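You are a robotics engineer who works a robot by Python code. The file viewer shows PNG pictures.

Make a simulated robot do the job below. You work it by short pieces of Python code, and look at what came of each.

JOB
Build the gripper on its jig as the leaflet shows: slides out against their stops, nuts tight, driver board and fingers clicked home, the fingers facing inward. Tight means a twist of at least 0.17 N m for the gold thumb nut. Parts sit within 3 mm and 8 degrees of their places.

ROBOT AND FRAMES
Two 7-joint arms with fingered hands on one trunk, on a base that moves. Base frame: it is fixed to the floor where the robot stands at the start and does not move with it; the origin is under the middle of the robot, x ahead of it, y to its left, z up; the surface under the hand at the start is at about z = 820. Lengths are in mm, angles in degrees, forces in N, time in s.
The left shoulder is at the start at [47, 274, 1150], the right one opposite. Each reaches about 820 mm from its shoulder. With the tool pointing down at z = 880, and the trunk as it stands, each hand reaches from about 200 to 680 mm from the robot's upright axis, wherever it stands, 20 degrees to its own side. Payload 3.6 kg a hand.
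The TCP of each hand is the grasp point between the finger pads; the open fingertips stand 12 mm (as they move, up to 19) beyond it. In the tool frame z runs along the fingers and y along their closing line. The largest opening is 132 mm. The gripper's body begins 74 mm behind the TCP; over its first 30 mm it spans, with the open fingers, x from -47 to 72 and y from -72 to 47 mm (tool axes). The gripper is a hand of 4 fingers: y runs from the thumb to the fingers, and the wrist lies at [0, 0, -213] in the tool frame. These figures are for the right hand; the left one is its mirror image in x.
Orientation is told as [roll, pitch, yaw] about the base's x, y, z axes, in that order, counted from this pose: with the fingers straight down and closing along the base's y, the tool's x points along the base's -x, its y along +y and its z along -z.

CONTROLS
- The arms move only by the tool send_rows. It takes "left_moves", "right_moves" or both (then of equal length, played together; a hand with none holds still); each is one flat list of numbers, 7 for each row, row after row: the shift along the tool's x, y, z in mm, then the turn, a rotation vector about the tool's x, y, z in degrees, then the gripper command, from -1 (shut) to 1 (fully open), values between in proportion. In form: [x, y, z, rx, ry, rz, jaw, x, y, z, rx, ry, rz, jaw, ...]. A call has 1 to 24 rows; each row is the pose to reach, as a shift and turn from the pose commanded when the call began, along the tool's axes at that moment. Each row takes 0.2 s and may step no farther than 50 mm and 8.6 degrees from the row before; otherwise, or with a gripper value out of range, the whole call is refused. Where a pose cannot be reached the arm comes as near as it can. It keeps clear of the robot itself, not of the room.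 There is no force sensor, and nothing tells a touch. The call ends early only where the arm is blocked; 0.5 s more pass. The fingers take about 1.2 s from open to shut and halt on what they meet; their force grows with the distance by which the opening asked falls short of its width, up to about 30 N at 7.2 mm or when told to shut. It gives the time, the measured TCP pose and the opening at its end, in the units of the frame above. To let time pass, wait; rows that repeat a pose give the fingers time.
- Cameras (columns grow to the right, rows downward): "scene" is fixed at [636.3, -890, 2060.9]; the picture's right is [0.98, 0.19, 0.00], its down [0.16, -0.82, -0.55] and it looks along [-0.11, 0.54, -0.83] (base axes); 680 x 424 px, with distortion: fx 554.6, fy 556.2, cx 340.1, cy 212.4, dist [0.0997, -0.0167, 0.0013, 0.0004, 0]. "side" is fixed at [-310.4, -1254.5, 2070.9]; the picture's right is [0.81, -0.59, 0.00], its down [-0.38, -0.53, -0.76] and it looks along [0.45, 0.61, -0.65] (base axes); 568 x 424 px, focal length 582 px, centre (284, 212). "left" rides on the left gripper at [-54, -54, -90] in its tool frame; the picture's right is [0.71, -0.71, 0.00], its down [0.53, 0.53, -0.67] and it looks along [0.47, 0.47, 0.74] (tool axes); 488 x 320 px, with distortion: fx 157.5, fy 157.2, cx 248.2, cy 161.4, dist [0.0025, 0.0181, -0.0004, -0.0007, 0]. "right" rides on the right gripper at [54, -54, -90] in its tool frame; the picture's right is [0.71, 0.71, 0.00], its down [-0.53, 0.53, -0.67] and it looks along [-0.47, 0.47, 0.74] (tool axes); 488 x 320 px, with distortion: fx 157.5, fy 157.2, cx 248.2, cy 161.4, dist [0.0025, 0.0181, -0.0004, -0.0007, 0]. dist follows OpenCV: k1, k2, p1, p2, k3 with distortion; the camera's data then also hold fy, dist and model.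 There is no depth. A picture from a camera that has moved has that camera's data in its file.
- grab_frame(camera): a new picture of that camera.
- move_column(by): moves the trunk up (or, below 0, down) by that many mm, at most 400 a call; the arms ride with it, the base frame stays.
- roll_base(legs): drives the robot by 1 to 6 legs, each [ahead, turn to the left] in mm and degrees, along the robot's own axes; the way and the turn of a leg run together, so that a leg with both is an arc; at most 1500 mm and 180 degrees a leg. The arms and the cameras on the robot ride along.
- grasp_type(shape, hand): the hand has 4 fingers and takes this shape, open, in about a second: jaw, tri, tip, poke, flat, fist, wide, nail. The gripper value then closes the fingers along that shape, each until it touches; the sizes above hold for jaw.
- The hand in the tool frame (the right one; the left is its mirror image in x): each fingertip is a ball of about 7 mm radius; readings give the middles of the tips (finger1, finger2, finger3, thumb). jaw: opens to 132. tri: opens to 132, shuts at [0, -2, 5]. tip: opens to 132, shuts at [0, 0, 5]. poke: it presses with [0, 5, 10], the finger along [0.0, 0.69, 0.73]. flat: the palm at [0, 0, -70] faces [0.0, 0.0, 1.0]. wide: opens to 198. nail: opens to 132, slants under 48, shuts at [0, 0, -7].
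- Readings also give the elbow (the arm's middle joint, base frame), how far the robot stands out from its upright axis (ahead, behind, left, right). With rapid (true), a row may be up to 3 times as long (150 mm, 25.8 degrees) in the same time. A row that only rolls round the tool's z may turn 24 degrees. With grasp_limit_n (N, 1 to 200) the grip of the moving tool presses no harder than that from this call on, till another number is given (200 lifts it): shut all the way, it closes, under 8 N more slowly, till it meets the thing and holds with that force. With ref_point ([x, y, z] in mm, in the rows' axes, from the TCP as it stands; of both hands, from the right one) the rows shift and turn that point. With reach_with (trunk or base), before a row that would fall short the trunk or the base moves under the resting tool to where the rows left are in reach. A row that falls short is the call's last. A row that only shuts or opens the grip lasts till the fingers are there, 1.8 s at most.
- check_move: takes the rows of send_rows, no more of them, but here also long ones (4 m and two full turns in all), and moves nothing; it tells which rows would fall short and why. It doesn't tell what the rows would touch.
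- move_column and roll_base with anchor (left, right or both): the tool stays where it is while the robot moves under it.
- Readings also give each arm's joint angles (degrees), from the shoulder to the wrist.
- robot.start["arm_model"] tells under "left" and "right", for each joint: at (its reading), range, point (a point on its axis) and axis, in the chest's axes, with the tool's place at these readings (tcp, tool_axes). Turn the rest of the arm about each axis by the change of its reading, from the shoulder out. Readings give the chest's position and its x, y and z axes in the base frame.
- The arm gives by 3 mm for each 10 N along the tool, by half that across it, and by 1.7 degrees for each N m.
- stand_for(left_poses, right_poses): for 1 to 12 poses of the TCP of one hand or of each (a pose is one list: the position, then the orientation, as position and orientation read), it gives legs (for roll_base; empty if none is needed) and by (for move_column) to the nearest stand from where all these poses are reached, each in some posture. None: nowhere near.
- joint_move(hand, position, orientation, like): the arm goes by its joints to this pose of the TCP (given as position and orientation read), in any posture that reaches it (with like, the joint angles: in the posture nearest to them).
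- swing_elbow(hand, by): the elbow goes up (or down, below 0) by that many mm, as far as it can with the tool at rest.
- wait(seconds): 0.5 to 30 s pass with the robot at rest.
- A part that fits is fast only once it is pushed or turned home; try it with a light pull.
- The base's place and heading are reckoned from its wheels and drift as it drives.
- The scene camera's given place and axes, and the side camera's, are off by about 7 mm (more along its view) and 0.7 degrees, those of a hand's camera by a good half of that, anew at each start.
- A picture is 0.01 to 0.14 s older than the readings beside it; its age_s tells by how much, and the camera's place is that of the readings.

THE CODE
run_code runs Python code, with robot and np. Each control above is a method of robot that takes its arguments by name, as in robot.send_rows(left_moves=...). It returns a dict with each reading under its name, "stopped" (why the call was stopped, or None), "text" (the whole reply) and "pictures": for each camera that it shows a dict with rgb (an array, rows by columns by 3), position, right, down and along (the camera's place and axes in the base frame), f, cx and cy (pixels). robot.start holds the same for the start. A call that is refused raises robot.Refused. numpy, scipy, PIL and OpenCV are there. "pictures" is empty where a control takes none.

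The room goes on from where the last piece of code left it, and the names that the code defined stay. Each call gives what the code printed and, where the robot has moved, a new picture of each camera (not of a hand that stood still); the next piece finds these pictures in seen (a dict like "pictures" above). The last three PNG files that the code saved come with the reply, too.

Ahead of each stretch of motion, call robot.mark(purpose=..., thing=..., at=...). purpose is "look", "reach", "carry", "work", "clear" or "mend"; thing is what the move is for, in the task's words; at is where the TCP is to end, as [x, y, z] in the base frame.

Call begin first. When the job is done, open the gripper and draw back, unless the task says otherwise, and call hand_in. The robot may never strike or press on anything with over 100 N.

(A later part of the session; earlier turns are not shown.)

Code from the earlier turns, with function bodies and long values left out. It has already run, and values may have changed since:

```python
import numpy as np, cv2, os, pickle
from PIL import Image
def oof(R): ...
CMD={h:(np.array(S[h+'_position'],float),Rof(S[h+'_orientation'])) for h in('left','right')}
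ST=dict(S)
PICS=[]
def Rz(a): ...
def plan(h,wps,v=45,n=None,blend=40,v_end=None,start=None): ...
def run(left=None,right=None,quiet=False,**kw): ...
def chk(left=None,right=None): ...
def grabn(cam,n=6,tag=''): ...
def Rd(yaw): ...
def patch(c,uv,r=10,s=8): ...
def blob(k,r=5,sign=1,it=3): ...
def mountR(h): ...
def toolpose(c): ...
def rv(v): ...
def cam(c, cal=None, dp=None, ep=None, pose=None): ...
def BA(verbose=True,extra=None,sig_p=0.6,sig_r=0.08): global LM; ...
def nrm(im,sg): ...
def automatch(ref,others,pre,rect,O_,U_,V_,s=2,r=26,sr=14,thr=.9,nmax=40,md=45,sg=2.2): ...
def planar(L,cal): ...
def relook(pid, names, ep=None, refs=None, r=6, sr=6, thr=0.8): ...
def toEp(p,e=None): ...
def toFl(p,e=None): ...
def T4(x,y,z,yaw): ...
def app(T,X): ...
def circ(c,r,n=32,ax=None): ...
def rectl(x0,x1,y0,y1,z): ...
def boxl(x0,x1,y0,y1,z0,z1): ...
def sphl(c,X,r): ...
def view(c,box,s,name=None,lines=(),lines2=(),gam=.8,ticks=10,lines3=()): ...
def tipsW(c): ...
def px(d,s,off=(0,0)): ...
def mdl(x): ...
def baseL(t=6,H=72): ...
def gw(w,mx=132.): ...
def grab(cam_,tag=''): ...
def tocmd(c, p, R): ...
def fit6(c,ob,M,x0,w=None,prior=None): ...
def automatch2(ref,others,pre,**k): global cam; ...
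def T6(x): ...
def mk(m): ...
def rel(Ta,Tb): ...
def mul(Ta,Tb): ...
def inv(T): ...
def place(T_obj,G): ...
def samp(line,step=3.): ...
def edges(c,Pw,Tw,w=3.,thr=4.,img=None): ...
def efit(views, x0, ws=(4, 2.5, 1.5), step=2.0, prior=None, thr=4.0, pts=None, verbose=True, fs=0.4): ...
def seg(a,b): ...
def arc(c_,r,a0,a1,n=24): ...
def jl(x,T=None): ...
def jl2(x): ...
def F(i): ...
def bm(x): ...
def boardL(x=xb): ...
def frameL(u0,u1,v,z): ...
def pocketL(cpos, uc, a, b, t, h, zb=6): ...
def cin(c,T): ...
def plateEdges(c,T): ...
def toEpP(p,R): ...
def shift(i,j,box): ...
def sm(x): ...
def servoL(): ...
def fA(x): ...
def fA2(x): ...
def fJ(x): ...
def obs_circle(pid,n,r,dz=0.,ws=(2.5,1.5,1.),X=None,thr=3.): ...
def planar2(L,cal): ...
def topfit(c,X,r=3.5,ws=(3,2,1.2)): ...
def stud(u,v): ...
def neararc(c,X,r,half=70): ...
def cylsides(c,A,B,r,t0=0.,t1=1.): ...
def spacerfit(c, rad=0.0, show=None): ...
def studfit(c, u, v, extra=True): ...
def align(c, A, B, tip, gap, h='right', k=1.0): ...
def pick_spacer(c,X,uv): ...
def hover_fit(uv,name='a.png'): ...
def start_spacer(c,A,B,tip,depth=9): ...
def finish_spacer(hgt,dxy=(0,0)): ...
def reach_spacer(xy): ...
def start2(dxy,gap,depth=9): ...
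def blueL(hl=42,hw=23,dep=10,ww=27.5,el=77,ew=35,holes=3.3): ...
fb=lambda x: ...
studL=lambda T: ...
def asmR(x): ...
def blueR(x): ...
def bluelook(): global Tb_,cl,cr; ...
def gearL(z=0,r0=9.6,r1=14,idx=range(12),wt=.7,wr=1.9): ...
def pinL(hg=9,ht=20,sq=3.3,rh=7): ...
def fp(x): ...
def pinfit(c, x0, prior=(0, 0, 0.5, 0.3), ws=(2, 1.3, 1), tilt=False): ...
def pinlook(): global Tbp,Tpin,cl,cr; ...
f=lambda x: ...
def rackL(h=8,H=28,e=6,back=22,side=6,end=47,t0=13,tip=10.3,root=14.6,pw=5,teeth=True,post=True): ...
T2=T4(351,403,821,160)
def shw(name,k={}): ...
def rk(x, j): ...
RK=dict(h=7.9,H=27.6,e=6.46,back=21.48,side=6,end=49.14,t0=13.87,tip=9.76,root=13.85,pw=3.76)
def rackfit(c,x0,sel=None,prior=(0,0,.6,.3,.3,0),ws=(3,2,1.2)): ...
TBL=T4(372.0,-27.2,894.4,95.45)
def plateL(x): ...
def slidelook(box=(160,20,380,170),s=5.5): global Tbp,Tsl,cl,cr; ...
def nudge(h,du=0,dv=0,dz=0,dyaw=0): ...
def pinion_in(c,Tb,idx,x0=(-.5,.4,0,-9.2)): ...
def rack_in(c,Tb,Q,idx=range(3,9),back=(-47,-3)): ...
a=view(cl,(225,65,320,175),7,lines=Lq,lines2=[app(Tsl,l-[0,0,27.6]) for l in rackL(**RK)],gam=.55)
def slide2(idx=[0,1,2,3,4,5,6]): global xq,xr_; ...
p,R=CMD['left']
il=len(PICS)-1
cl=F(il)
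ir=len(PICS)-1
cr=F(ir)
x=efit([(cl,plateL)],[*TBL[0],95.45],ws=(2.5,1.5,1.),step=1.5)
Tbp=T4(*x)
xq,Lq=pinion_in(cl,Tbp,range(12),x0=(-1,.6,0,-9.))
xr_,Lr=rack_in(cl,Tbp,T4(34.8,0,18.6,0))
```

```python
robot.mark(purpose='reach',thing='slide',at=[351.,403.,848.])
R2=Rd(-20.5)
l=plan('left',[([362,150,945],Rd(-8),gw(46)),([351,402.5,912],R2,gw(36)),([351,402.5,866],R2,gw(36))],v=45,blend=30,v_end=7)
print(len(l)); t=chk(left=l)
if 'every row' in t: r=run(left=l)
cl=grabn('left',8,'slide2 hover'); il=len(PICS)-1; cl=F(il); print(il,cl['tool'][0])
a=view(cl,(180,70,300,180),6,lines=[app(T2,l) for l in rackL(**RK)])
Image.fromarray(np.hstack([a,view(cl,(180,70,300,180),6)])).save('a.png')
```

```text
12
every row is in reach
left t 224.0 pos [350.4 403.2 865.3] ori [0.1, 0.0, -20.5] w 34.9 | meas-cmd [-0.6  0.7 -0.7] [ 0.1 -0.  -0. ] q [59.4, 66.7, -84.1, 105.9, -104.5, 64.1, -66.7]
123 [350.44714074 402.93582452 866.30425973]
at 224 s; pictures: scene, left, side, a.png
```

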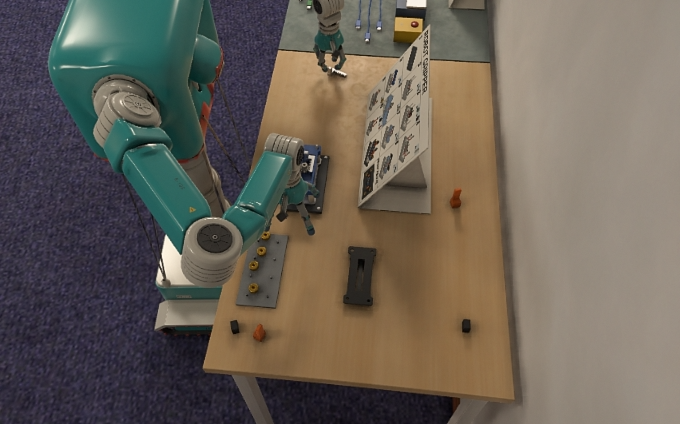

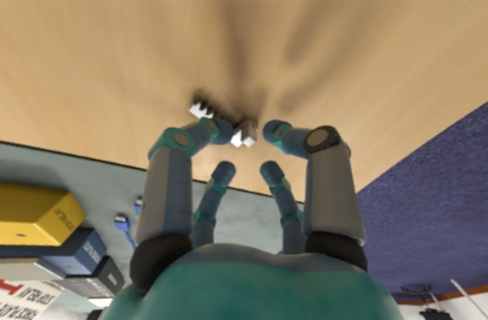

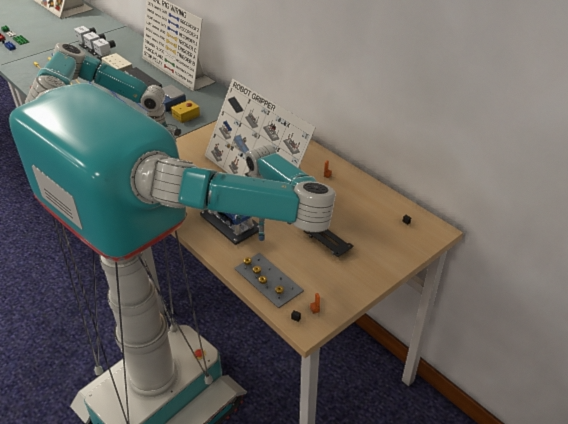

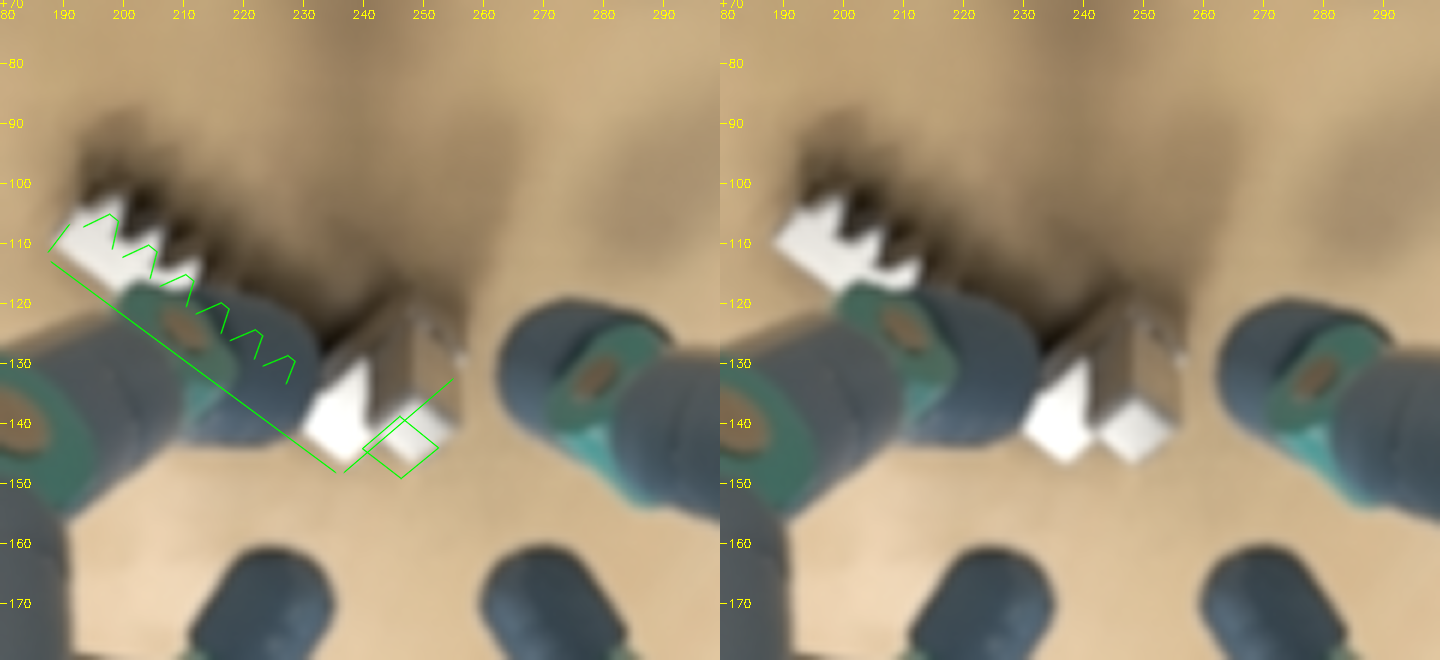

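```python
L0=rackL(**RK)
def fr2(x): return [app(T4(*x),l-[0,0,27.6]) for l in [seg([-48,-21.48,7.9],[-38,-21.48,7.9]),seg([-1,-21.48,7.9],[6,-21.48,7.9]),seg([6.46,-21,7.9],[6.46,-16,7.9]),L0[2],L0[7],L0[8],L0[9]]]
x=efit([(cl,fr2)],[350.3,400.3,848.6,159.5],ws=(2.5,1.5,1),step=.6,prior=np.array([0,0,1.5,0])); x2_=x
view(cl,(180,70,300,180),6,'b.png',lines=fr2(x))
assert abs(x[3]-160)<3 and abs(x[2]-848.6)<2
p,R=tocmd(cl,[x[0],x[1],x[2]-2.1],Rd(x[3]-180)); p0=CMD['left'][0]; print(p-p0)
run(left=[(p0+(p-p0)*[1,1,.5],R,gw(30)),(p+[0,0,1.5],R,gw(24)),(p,R,gw(22)),(p,R,-1),(p,R,-1),(p,R,-1)],grasp_limit_n=12); print(ST['left_fingertips'])
robot.mark(purpose='carry',thing='slide',at=[375.,-62.,911.])
run(left=plan('left',[(p+[1,-6,32],R,-1)],v=11)); print(ST['left_fingertips'])
cl=grabn('left',8,'slide2 lifted'); il=len(PICS)-1; cl=F(il); print(il,cl['tool'][0])
fr3=lambda x:[app(T4(*x),l-[0,0,27.6]) for l in [seg([-48,-21.48,7.9],[-38,-21.48,7.9]),L0[2],L0[6],L0[7],L0[8],L0[9]]]
x=efit([(cl,fr3)],[*(cl['tool'][0]+[0,0,2.1]),x2_[3]],ws=(2.5,1.5,1),step=.6,prior=np.array([0,0,.7,0]))
a=view(cl,(175,90,285,180),6,lines=fr3(x)); Image.fromarray(np.hstack([a,view(cl,(175,90,285,180),6)])).save('a.png')
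```

```text
efit [350.58, 400.05, 848.53, 160.76] n 129 / 130 med 0.26 rms 0.37 sd [0.06, 0.16, 0.2, 0.16]
[  0.1371989   -2.88446256 -19.87464296]
left t 226.1 pos [350.1 400.  845.8] ori [0.0, 0.0, -19.1] w 4.4 | meas-cmd [-1.   0.4 -0.3] [ 0.1 -0.1  0.1] q [57.7, 64.5, -84.7, 103.8, -106.3, 62.7, -65.0]
[[-10.4, -0.1, 5.4], [0.3, 9.7, 5.3], [8.3, -0.2, 4.6], [-0.6, -8.5, 5.1]]
left t 227.6 pos [349.9 392.4 877.4] ori [0.0, 0.0, -19.1] w 4.5 | meas-cmd [-2.2 -1.2 -0.7] [ 0.1 -0.1  0.1] q [60.3, 66.6, -83.2, 107.7, -104.1, 66.0, -63.6]
[[-10.4, -0.1, 5.4], [0.3, 9.7, 5.3], [8.3, -0.2, 4.6], [-0.6, -8.5, 5.1]]
124 [350.90880435 392.63031079 877.34071382]
efit [351.74, 393.27, 880.18, 161.62] n 111 / 127 med 0.23 rms 0.4 sd [0.05, 0.21, 0.23, 0.19]
at 228 s; pictures: scene, left, side, b.png, a.png
```

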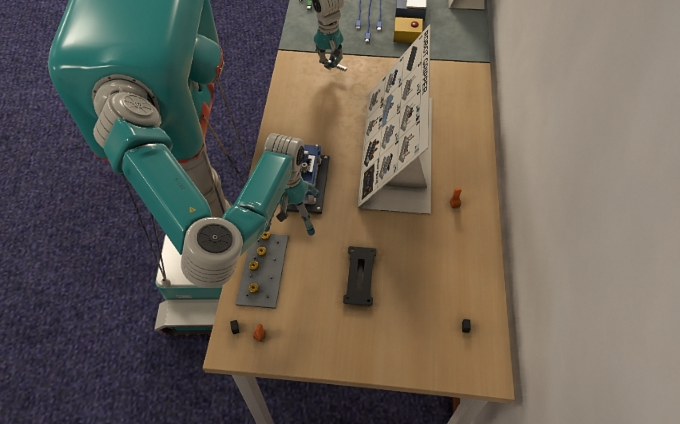

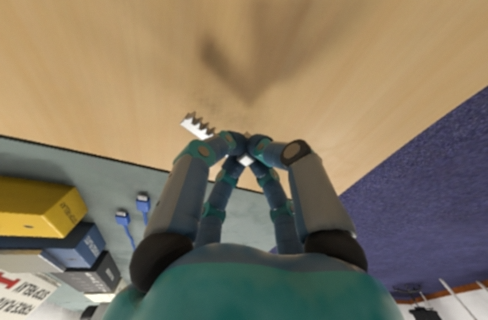

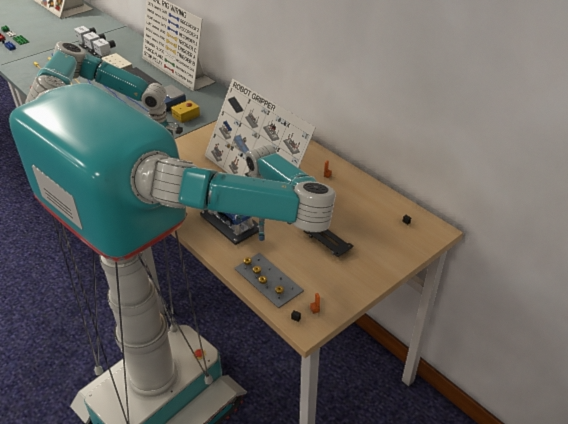

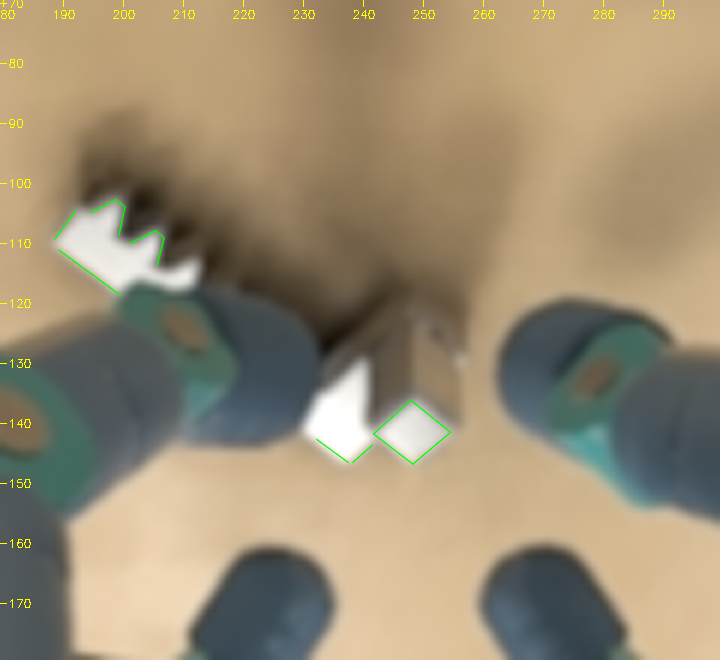

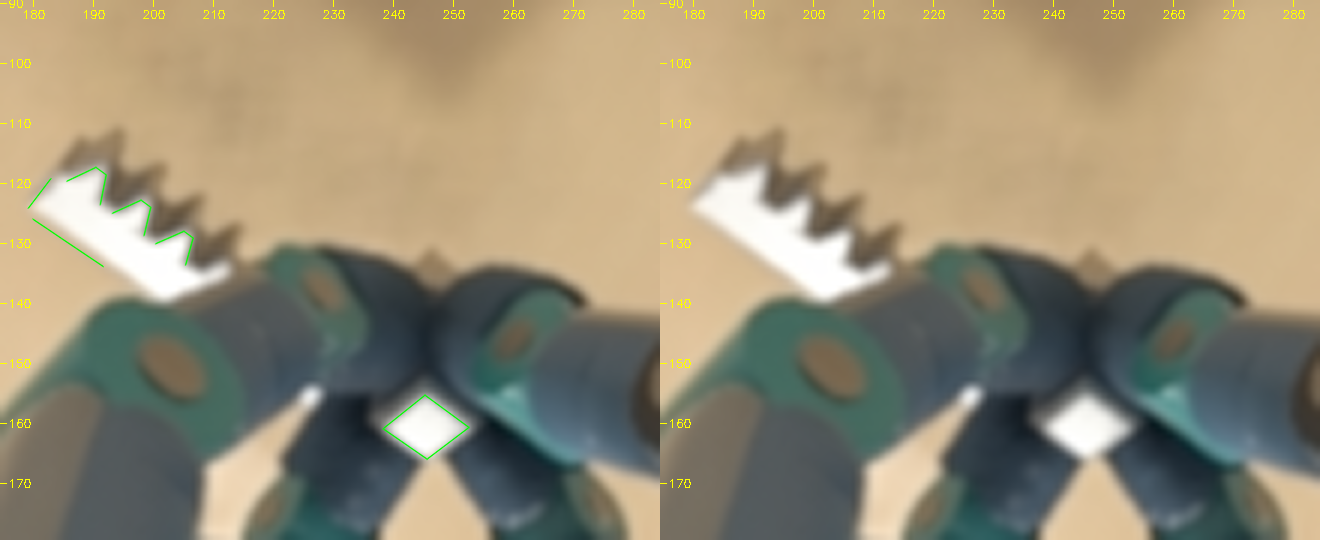

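```python
Gs=rel(cl['tool'],T4(x[0],x[1],x[2],161.3)); print(Gs[0])
pe,Re=place(mul(TBL,T4(-36.0,0.6,11.5+27.6,180)),Gs); print(pe,oof(Re))
l=plan('left',[([353,330,935],Rd(-5),-1),([368,40,958],Rd(88),-1),([pe[0],pe[1],956],Re,-1),(pe,Re,-1)],v=44,blend=25,v_end=4)
print(len(l)); t=chk(left=l)
if 'every row' in t: r=run(left=l)
slidelook((110,10,330,180),5.5)
```

```text
[-0.5787021   0.87798668 -2.83971111]
[375.74844481 -63.59458744 930.66083367] [-2.92456147e-02  9.52595911e-03  9.49988681e+01]
20
every row is in reach
left t 232.1 pos [376.6 -63.1 928.9] ori [0.1, -0.3, 94.9] w 5.2 | meas-cmd [ 0.9  0.5 -1.8] [ 0.3  0.2 -0.1] q [78.8, -5.4, -75.7, 70.8, -106.8, 86.9, 84.0]
125 126
efit [371.59, -26.75, 892.31, 96.06] n 260 / 452 med 0.26 rms 0.41 sd [0.05, 0.04, 0.08, 0.05]
post foot [-3.648e+01  2.000e-02  1.187e+01] mesh [-0.48 -0.45 12.06] yaw 179.25
at 232 s; pictures: scene, left, side, a.png, b.png
```

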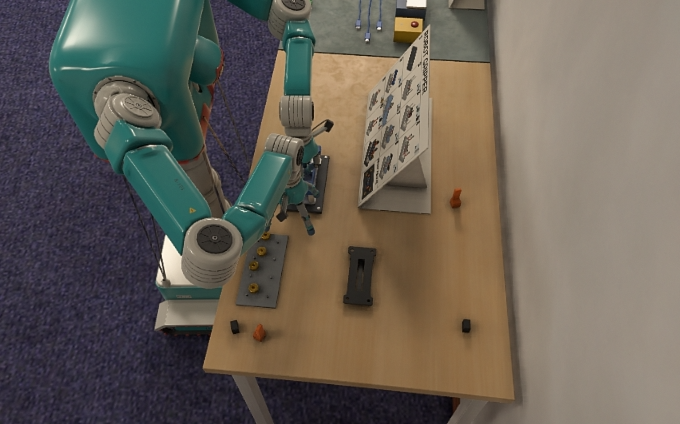

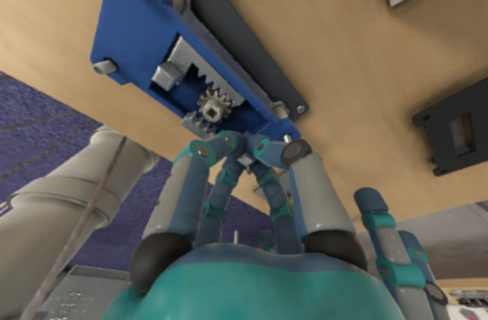

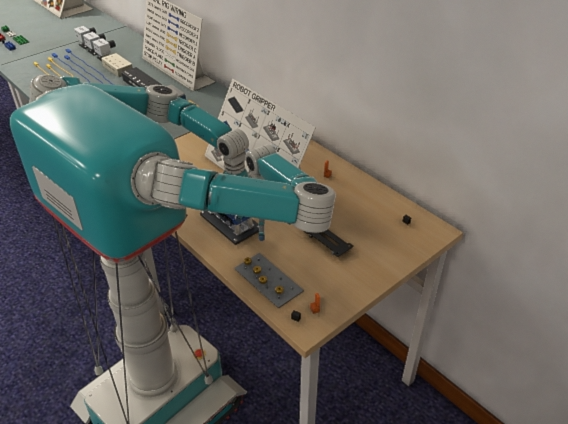

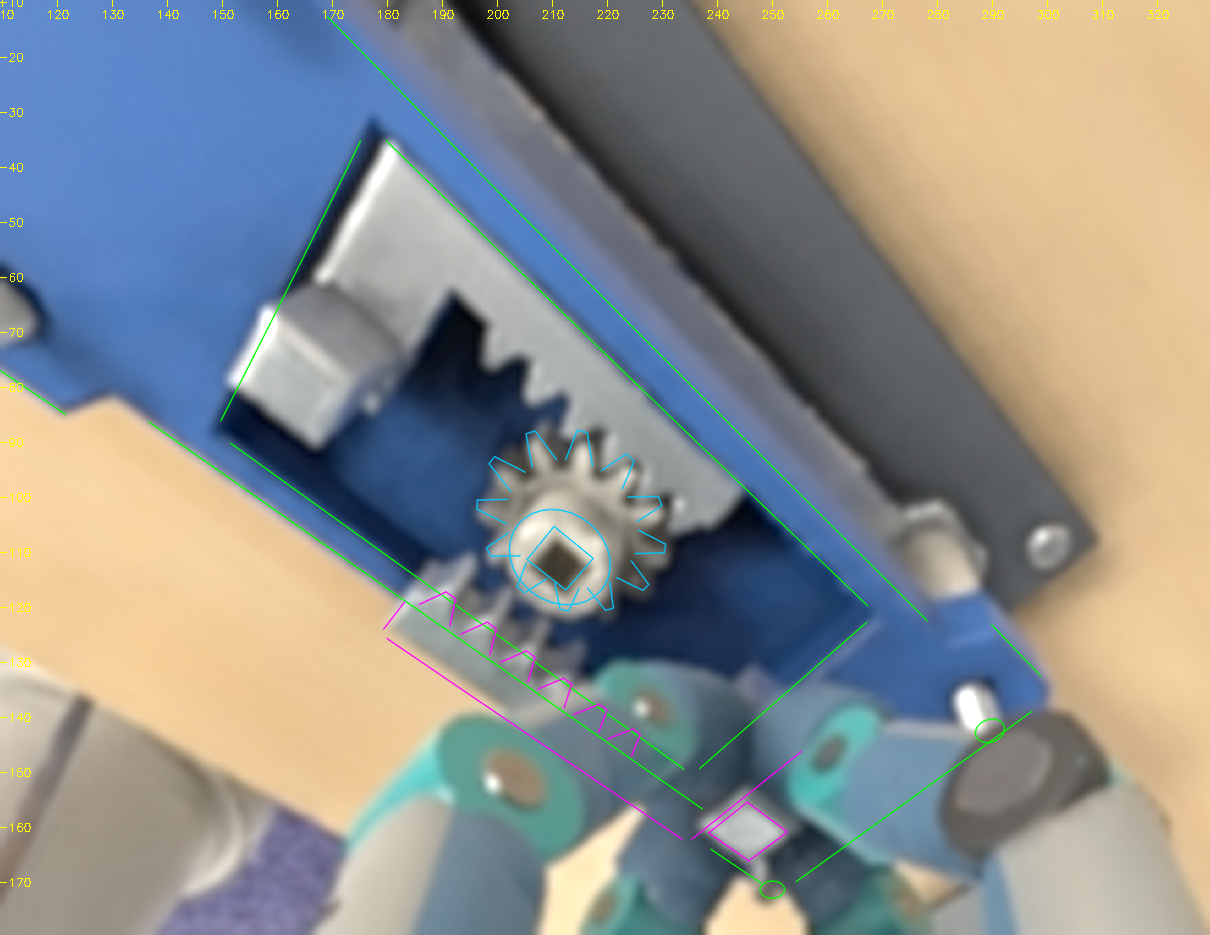

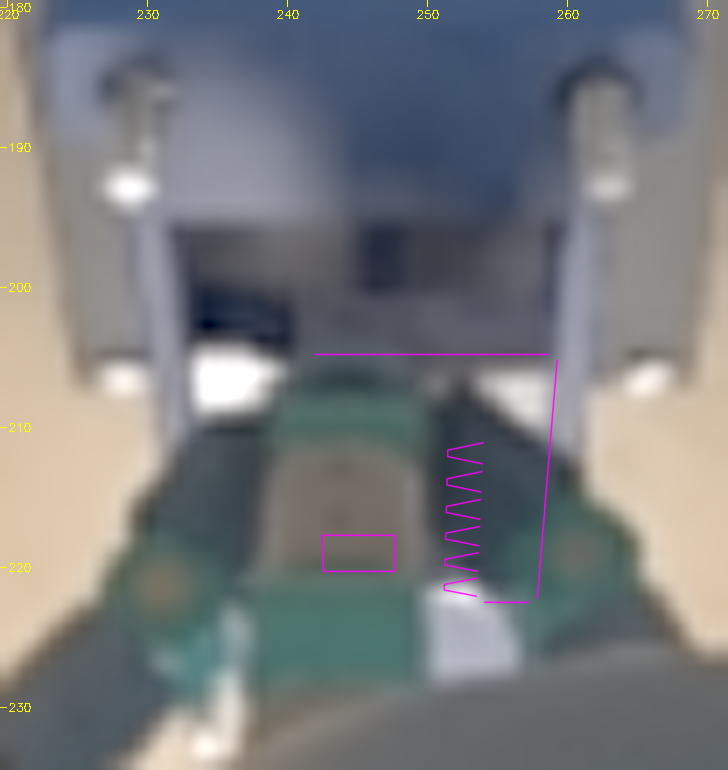

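```python
def plateB(x):
    L=[seg([-35,-27.43,0],[50,-27.43,0]),seg([-35,-22.54,0],[-17,-22.54,0]),seg([43.14,-21,0],[43.14,-8,0]),seg([43.14,9,0],[43.14,20,0]),seg([22,27.43,0],[50,27.43,0]),seg([22,22.54,0],[41,22.54,0]),seg([58,34.2,0],[72,34.2,0]),seg([76.85,-10,0],[76.85,28,0]),circ([66,25,12.5],2.3),seg([-43.14,-21,0],[-43.14,-15,0])]
    return [app(T4(*x),l) for l in L]
def lookB(grab_=True,zq=None):
    global cl,cr,Tbp,Tsl,xq,xr_
    if grab_:
        cl=grabn('left',8,'slide B'); il=len(PICS)-1; cl=F(il)
        cr=grabn('right',8,'slide B'); ir=len(PICS)-1; cr=F(ir); print(il,ir)
    x=efit([(cl,plateB)],[371.8,-27,894.2,95.5],ws=(2.5,1.5,1.),step=1.,prior=np.array([0,0,1.5,1.])); Tbp=T4(*x)
    Tsl=mul(cl['tool'],Gs); Q=rel(Tbp,Tsl); print('by hand: post foot',app(Q,[0,0,-27.6]).round(2),'gap',app(Q,[-35.86,-12,-27.6]).round(2))
    xq,Lq=pinion_in(cl,Tbp,[0,1,6,7,8,9,10,11],x0=(-.7,.6,0,-9.)); print('pinion tooth',app(T4(xq[0],xq[1],xq[3],xq[2]),[0,12,8.3]).round(2))
    a=view(cl,(140,25,290,175),5,lines=plateB(x),lines2=[app(Tsl,l-[0,0,27.6]) for l in rackL(**RK)]+[app(Tsl,l-[0,0,35.5]) for l in rackL(**RK)[6:9]],lines3=Lq,gam=.6)
    Image.fromarray(np.hstack([a,view(cl,(170,85,260,175),8.34,gam=.55)[:750]])).save('a.png')
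    # right camera: lateral place of the rack's back against the trough
    fR=lambda x:[app(T4(*x),l) for l in [seg([-42,s*22.54,0],[-22,s*22.54,0]) for s in(-1,)]+[seg([-50,s*27.43,0],[-15,s*27.43,0]) for s in(-1,1)]+[seg([-43.14,-20,0],[-43.14,20,0]),seg([-76.85,-28,0],[-76.85,28,0])]+[circ([-66,s*25,12.5],2.6) for s in(-1,1)]]
    y=efit([(cr,fR)],[370.9,-28.3,894.5,95.4],ws=(1.5,1.,.8),step=1.,prior=np.array([0,0,3.,3.])); Tr=T4(*y)
    view(cr,(220,180,272,235),14,'b.png',lines=fR(y),lines2=[app(mul(Tr,Q),l-[0,0,27.6]) for l in rackL(**RK)],gam=.6)
lookB(False)
```

```text
efit [372.39, -27.28, 893.49, 95.75] n 214 / 246 med 0.24 rms 0.45 sd [0.08, 0.1, 0.19, 0.08]
by hand: post foot [-35.87   0.56  10.69] gap [ 0.08 12.28 10.89]
efit [-0.12, 1.28, -0.97, -9.52] n 296 / 308 med 0.23 rms 0.34 sd [0.06, 0.16, 0.22, 0.34]
pinion tooth [ 0.09 13.28 -1.22]
efit [371.81, -26.14, 894.12, 95.27] n 156 / 218 med 0.24 rms 0.35 sd [0.15, 0.59, 0.44, 0.17]
at 232 s; pictures: a.png, b.png
```

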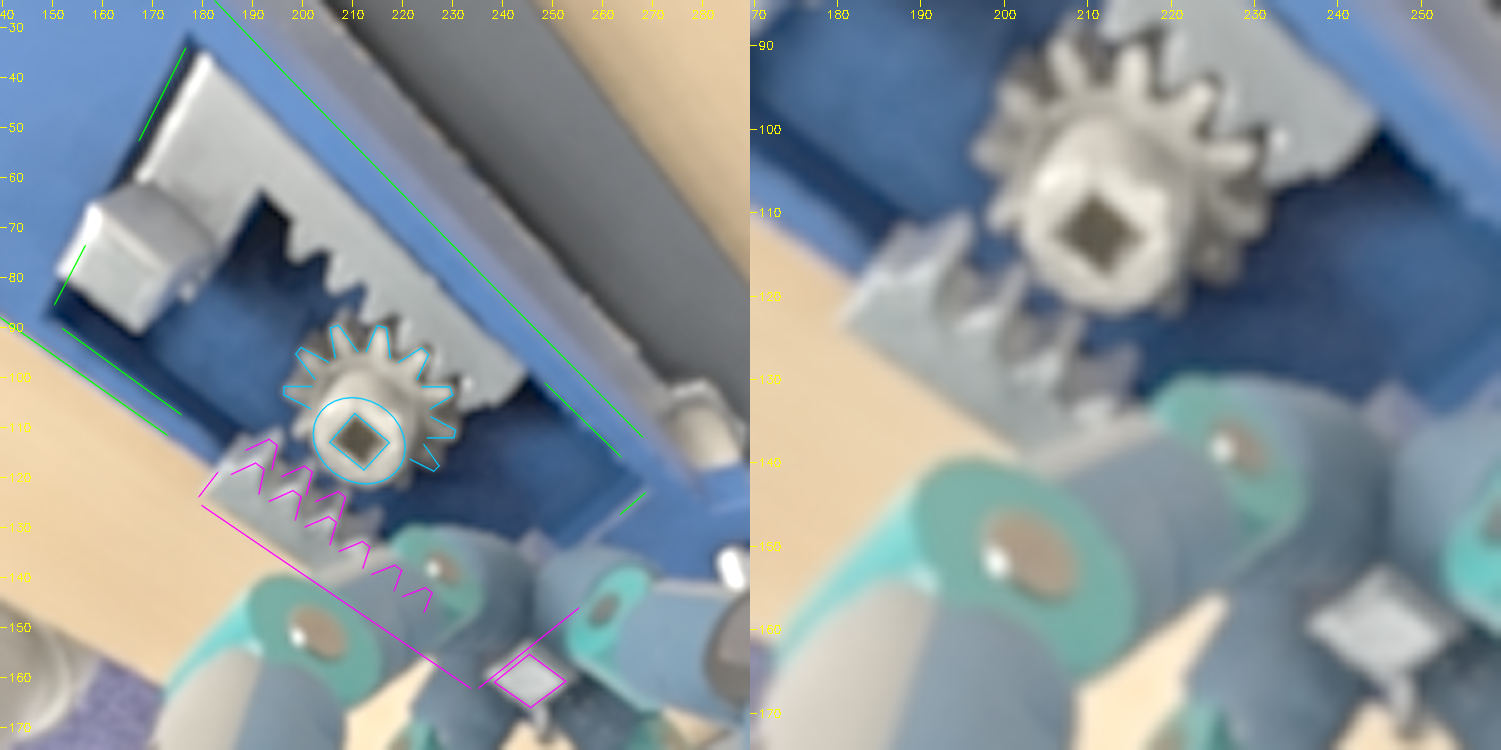

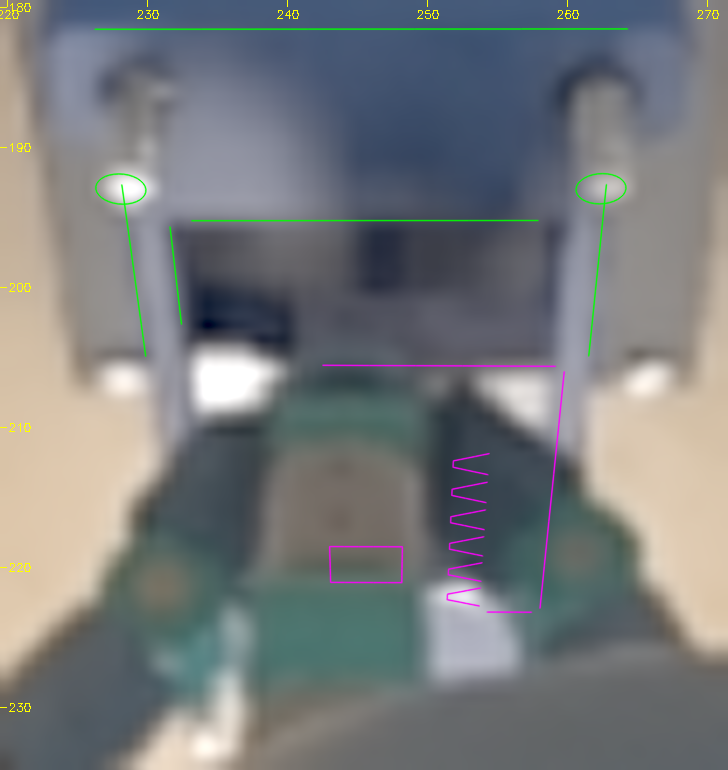

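```python
p,R=nudge('left',0.,0.6,-8.3,0.2)
run(left=plan('left',[(p,R,-1)],v=4.5))
lookB()
```

```text
left t 233.4 pos [373.3 -62.9 922.6] ori [0.1, -0.3, 94.9] w 5.2 | meas-cmd [-1.9  0.8  0.2] [ 0.3  0.2 -0.3] q [78.2, -5.6, -76.4, 70.7, -107.3, 86.3, 84.2]
127 128
efit [371.61, -27.07, 895.39, 95.27] n 206 / 246 med 0.17 rms 0.29 sd [0.05, 0.06, 0.11, 0.06]
by hand: post foot [-35.18   2.31   2.54] gap [ 0.67 14.34  2.74]
efit [0.5, 1.37, -0.4, -10.07] n 295 / 308 med 0.23 rms 0.37 sd [0.06, 0.16, 0.22, 0.34]
pinion tooth [ 0.58 13.37 -1.77]
efit [371.3, -27.09, 894.39, 95.35] n 148 / 218 med 0.37 rms 0.4 sd [0.15, 0.28, 0.19, 0.13]
at 233 s; pictures: scene, left, side, a.png, b.png
```

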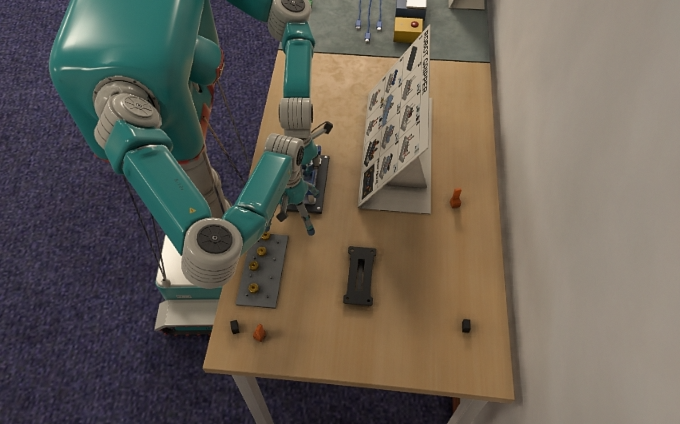

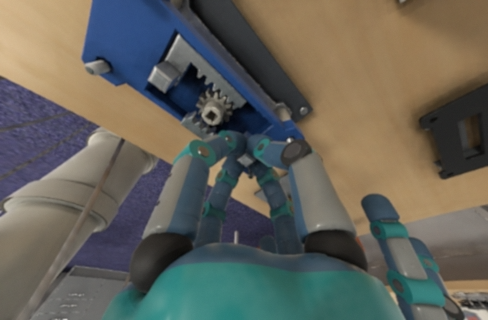

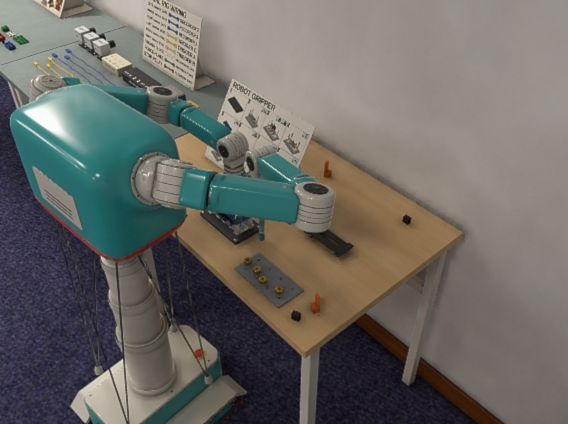

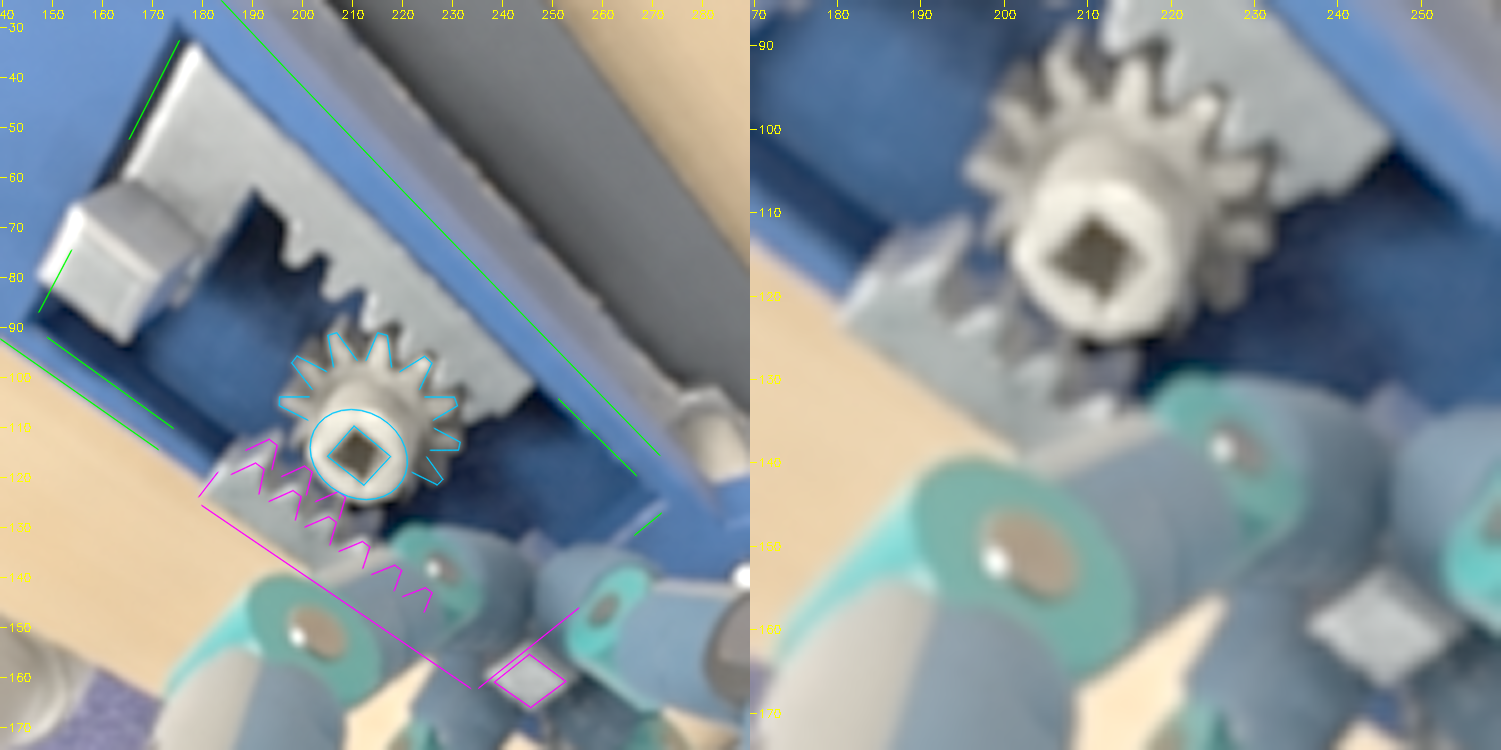

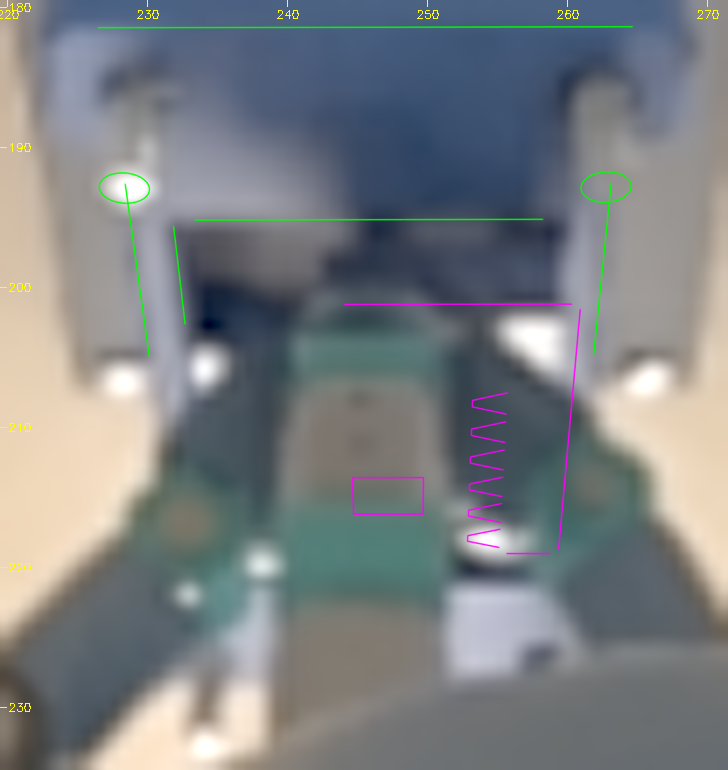

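```python
p,R=nudge('left',0.,-0.85,0,0)
run(left=[(p,R,-1),(p-[0,0,1.],R,-1),(p-[0,0,2.5],R,-1),(p-[0,0,4.5],R,-1),(p-[0,0,7],R,-1)]); print(ST['left_fingertips'])
lookB()
```

```text
left t 234.9 pos [375.6 -62.  911.9] ori [0.1, -0.3, 94.9] w 4.7 | meas-cmd [-0.4  1.6 -3.5] [ 0.3  0.2 -0.3] q [77.5, -5.9, -77.1, 69.9, -107.7, 85.4, 83.7]
[[-10.4, -0.1, 5.4], [0.3, 9.7, 5.3], [8.3, -0.2, 4.6], [-0.6, -8.5, 5.1]]
129 130
efit [372.65, -26.95, 893.96, 95.39] n 213 / 246 med 0.18 rms 0.34 sd [0.05, 0.05, 0.1, 0.05]
by hand: post foot [-34.57   1.78  -6.19] gap [ 1.31 13.74 -5.97]
efit [0.83, 1.19, -1.8, -9.93] n 299 / 308 med 0.2 rms 0.3 sd [0.05, 0.14, 0.2, 0.27]
pinion tooth [ 1.2  13.19 -1.63]
efit [370.64, -27.11, 894.52, 95.21] n 146 / 218 med 0.2 rms 0.33 sd [0.17, 0.22, 0.13, 0.22]
at 235 s; pictures: scene, left, side, a.png, b.png
```

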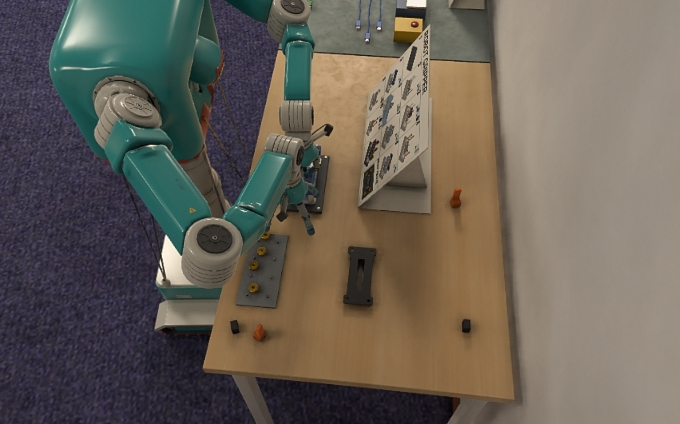

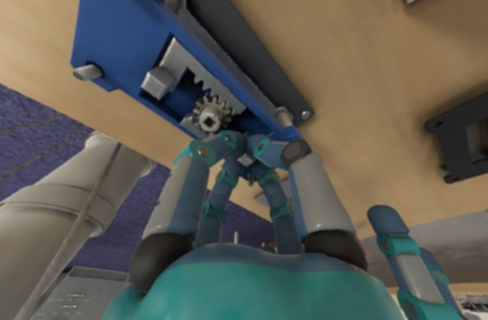

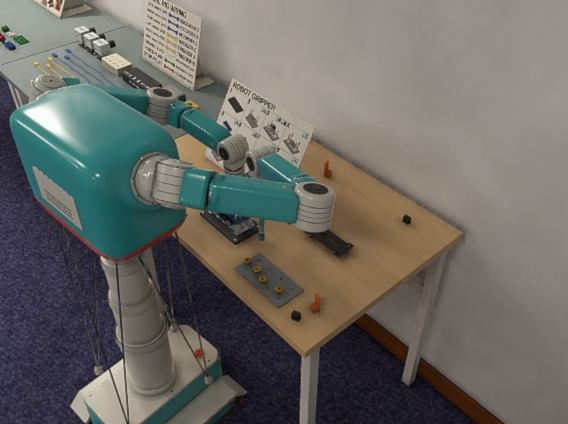

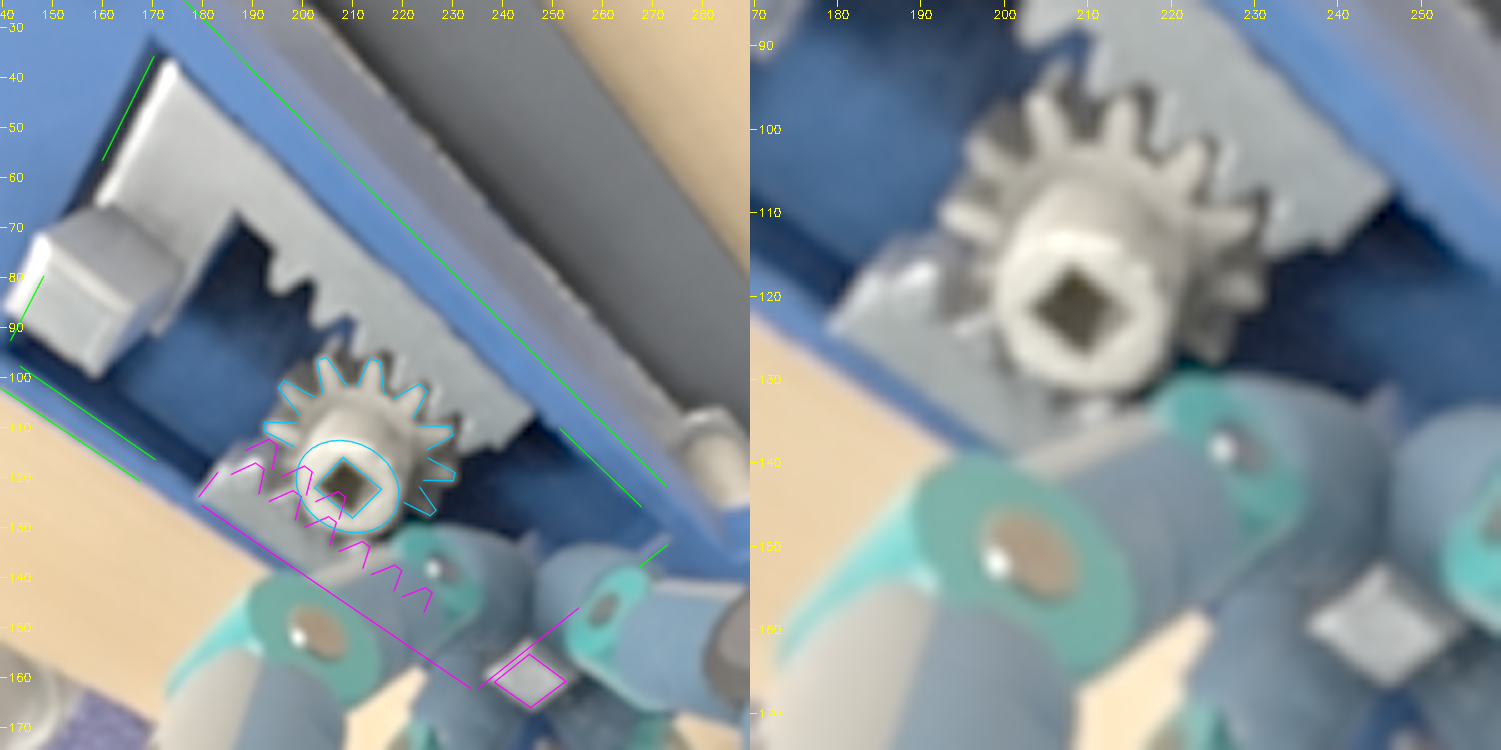

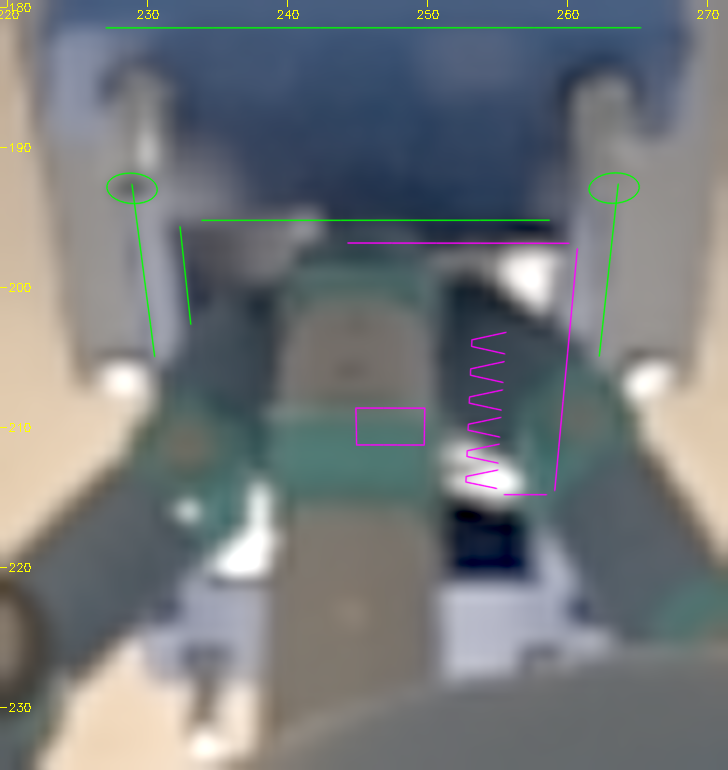

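```python
p,R=nudge('left',-0.2,-0.3,-2.6,0)
robot.mark(purpose='work',thing='slide',at=[376.,-66.,910.])
e=Rz(95.4)@[-1,0,0]
run(left=[(p+[0,0,1.2],R,-1),(p,R,-1),(p+e*1.2,R,-1),(p+e*2.2,R,-1),(p+e*2.9,R,-1)]); print(ST['left_fingertips'])
lookB()
```

```text
left t 236.4 pos [376.9 -65.3 910.4] ori [0.0, -0.5, 94.9] w 4.2 | meas-cmd [ 0.3  1.3 -2.4] [ 0.5  0.1 -0.3] q [77.5, -6.6, -77.3, 68.6, -107.8, 85.1, 83.3]
[[-7.8, 0.0, 4.2], [-0.2, 7.9, 5.3], [7.0, 0.2, 4.0], [-0.1, -6.4, 4.1]]
131 132
efit [372.86, -27.63, 894.41, 95.38] n 201 / 246 med 0.16 rms 0.22 sd [0.05, 0.05, 0.09, 0.05]
by hand: post foot [-36.75   0.68  -8.25] gap [-0.88 12.64 -7.99]
efit [0.58, 0.8, 0.06, -10.59] n 252 / 308 med 0.18 rms 0.37 sd [0.05, 0.16, 0.22, 0.29]
pinion tooth [ 0.56 12.8  -2.29]
efit [370.77, -27.19, 894.48, 95.19] n 145 / 218 med 0.37 rms 0.43 sd [0.2, 0.23, 0.13, 0.25]
at 236 s; pictures: scene, side, a.png, b.png
```

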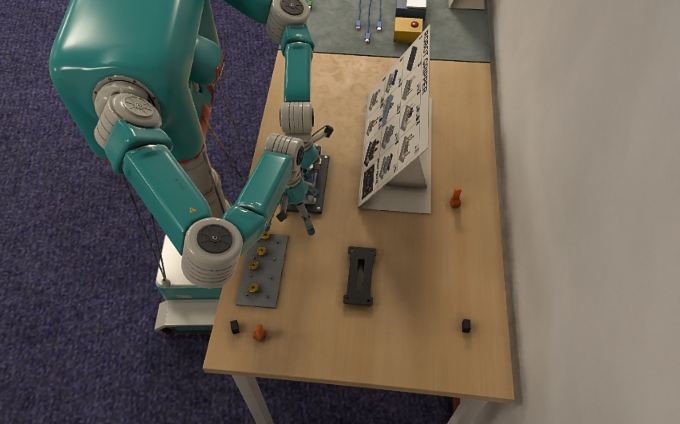

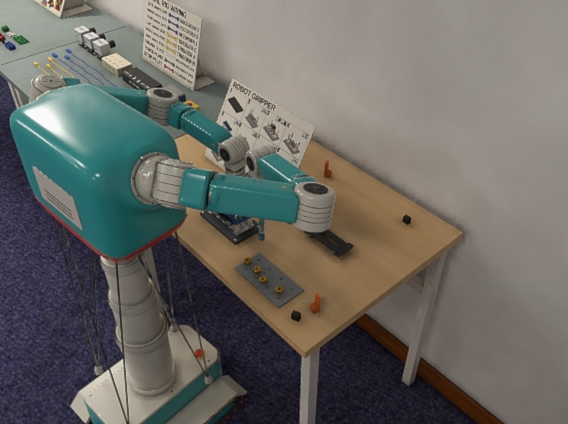

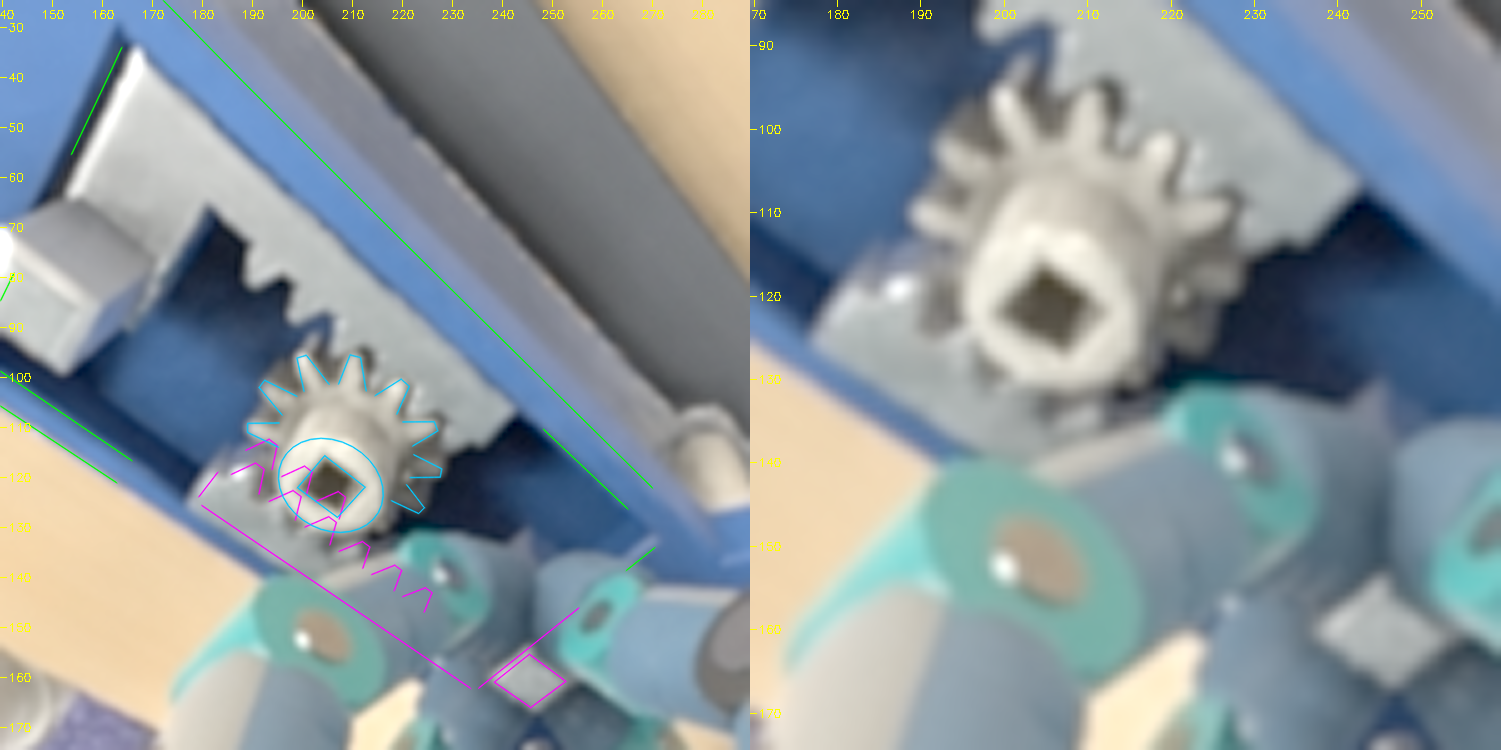

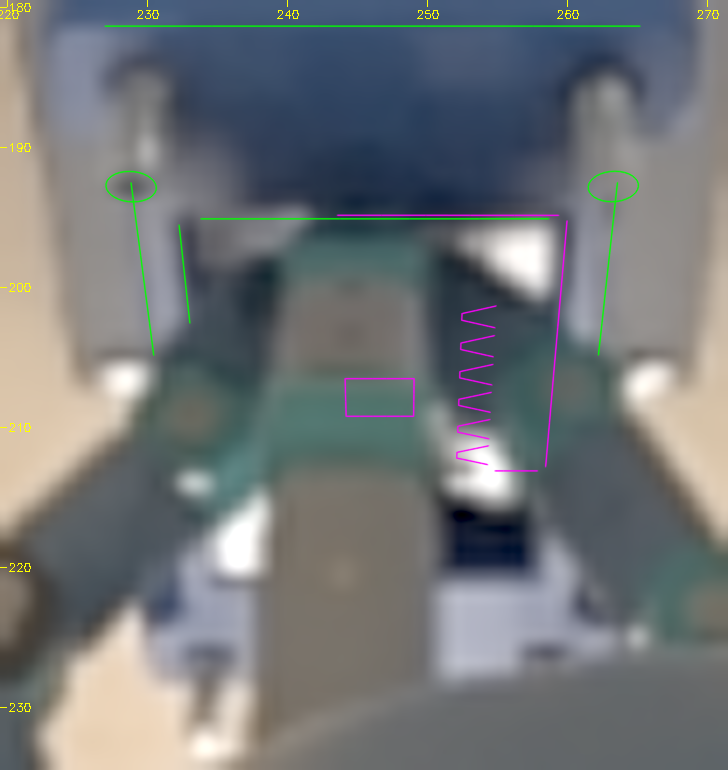

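```python
p,R=CMD['left']; p=p-e*1.0
robot.mark(purpose='clear',thing='slide',at=[373.,-45.,948.])
run(left=[(p+[0,0,.7],R,gw(22))]+plan('left',[(p+[0,0,16],R,gw(26)),([373,-45,950],Rd(100),gw(84))],v=16,blend=8,start=(p+[0,0,.7],R,gw(22))))
cl=grabn('left',8,'slides placed'); il=len(PICS)-1; cl=F(il)
cr=grabn('right',8,'slides placed'); ir=len(PICS)-1; cr=F(ir); print(il,ir)
x=efit([(cl,plateL)],[372.2,-27.2,894.3,95.4],ws=(2.5,1.5,1.),step=1.5,prior=np.array([0,0,2,1])); Tbp=T4(*x)
LA=[app(mul(Tbp,T4(36,0,-9.5,0)),l) for l in rackL(**RK)]; LB=[app(mul(Tbp,T4(-36,0,-9.5,180)),l) for l in rackL(**RK)]
a=view(cl,(165,45,295,165),6,lines=plateL(x),lines2=LA+LB,gam=.6)
Image.fromarray(np.hstack([a,view(cl,(165,45,295,165),6,gam=.6)])).save('a.png')
view(cr,(220,180,272,235),14,'b.png',gam=.6)
```

```text
left t 238.1 pos [372.6 -44.6 949.2] ori [-0.1, -0.1, 100.0] w 78.2 | meas-cmd [-0.4  0.4 -0.8] [ 0.1 -0.1 -0. ] q [79.2, -0.9, -74.1, 78.1, -105.9, 89.3, 91.5]
133 134
efit [371.44, -26.37, 893.26, 95.59] n 361 / 452 med 0.31 rms 0.42 sd [0.05, 0.03, 0.1, 0.05]
at 238 s; pictures: scene, left, side, a.png, b.png
```

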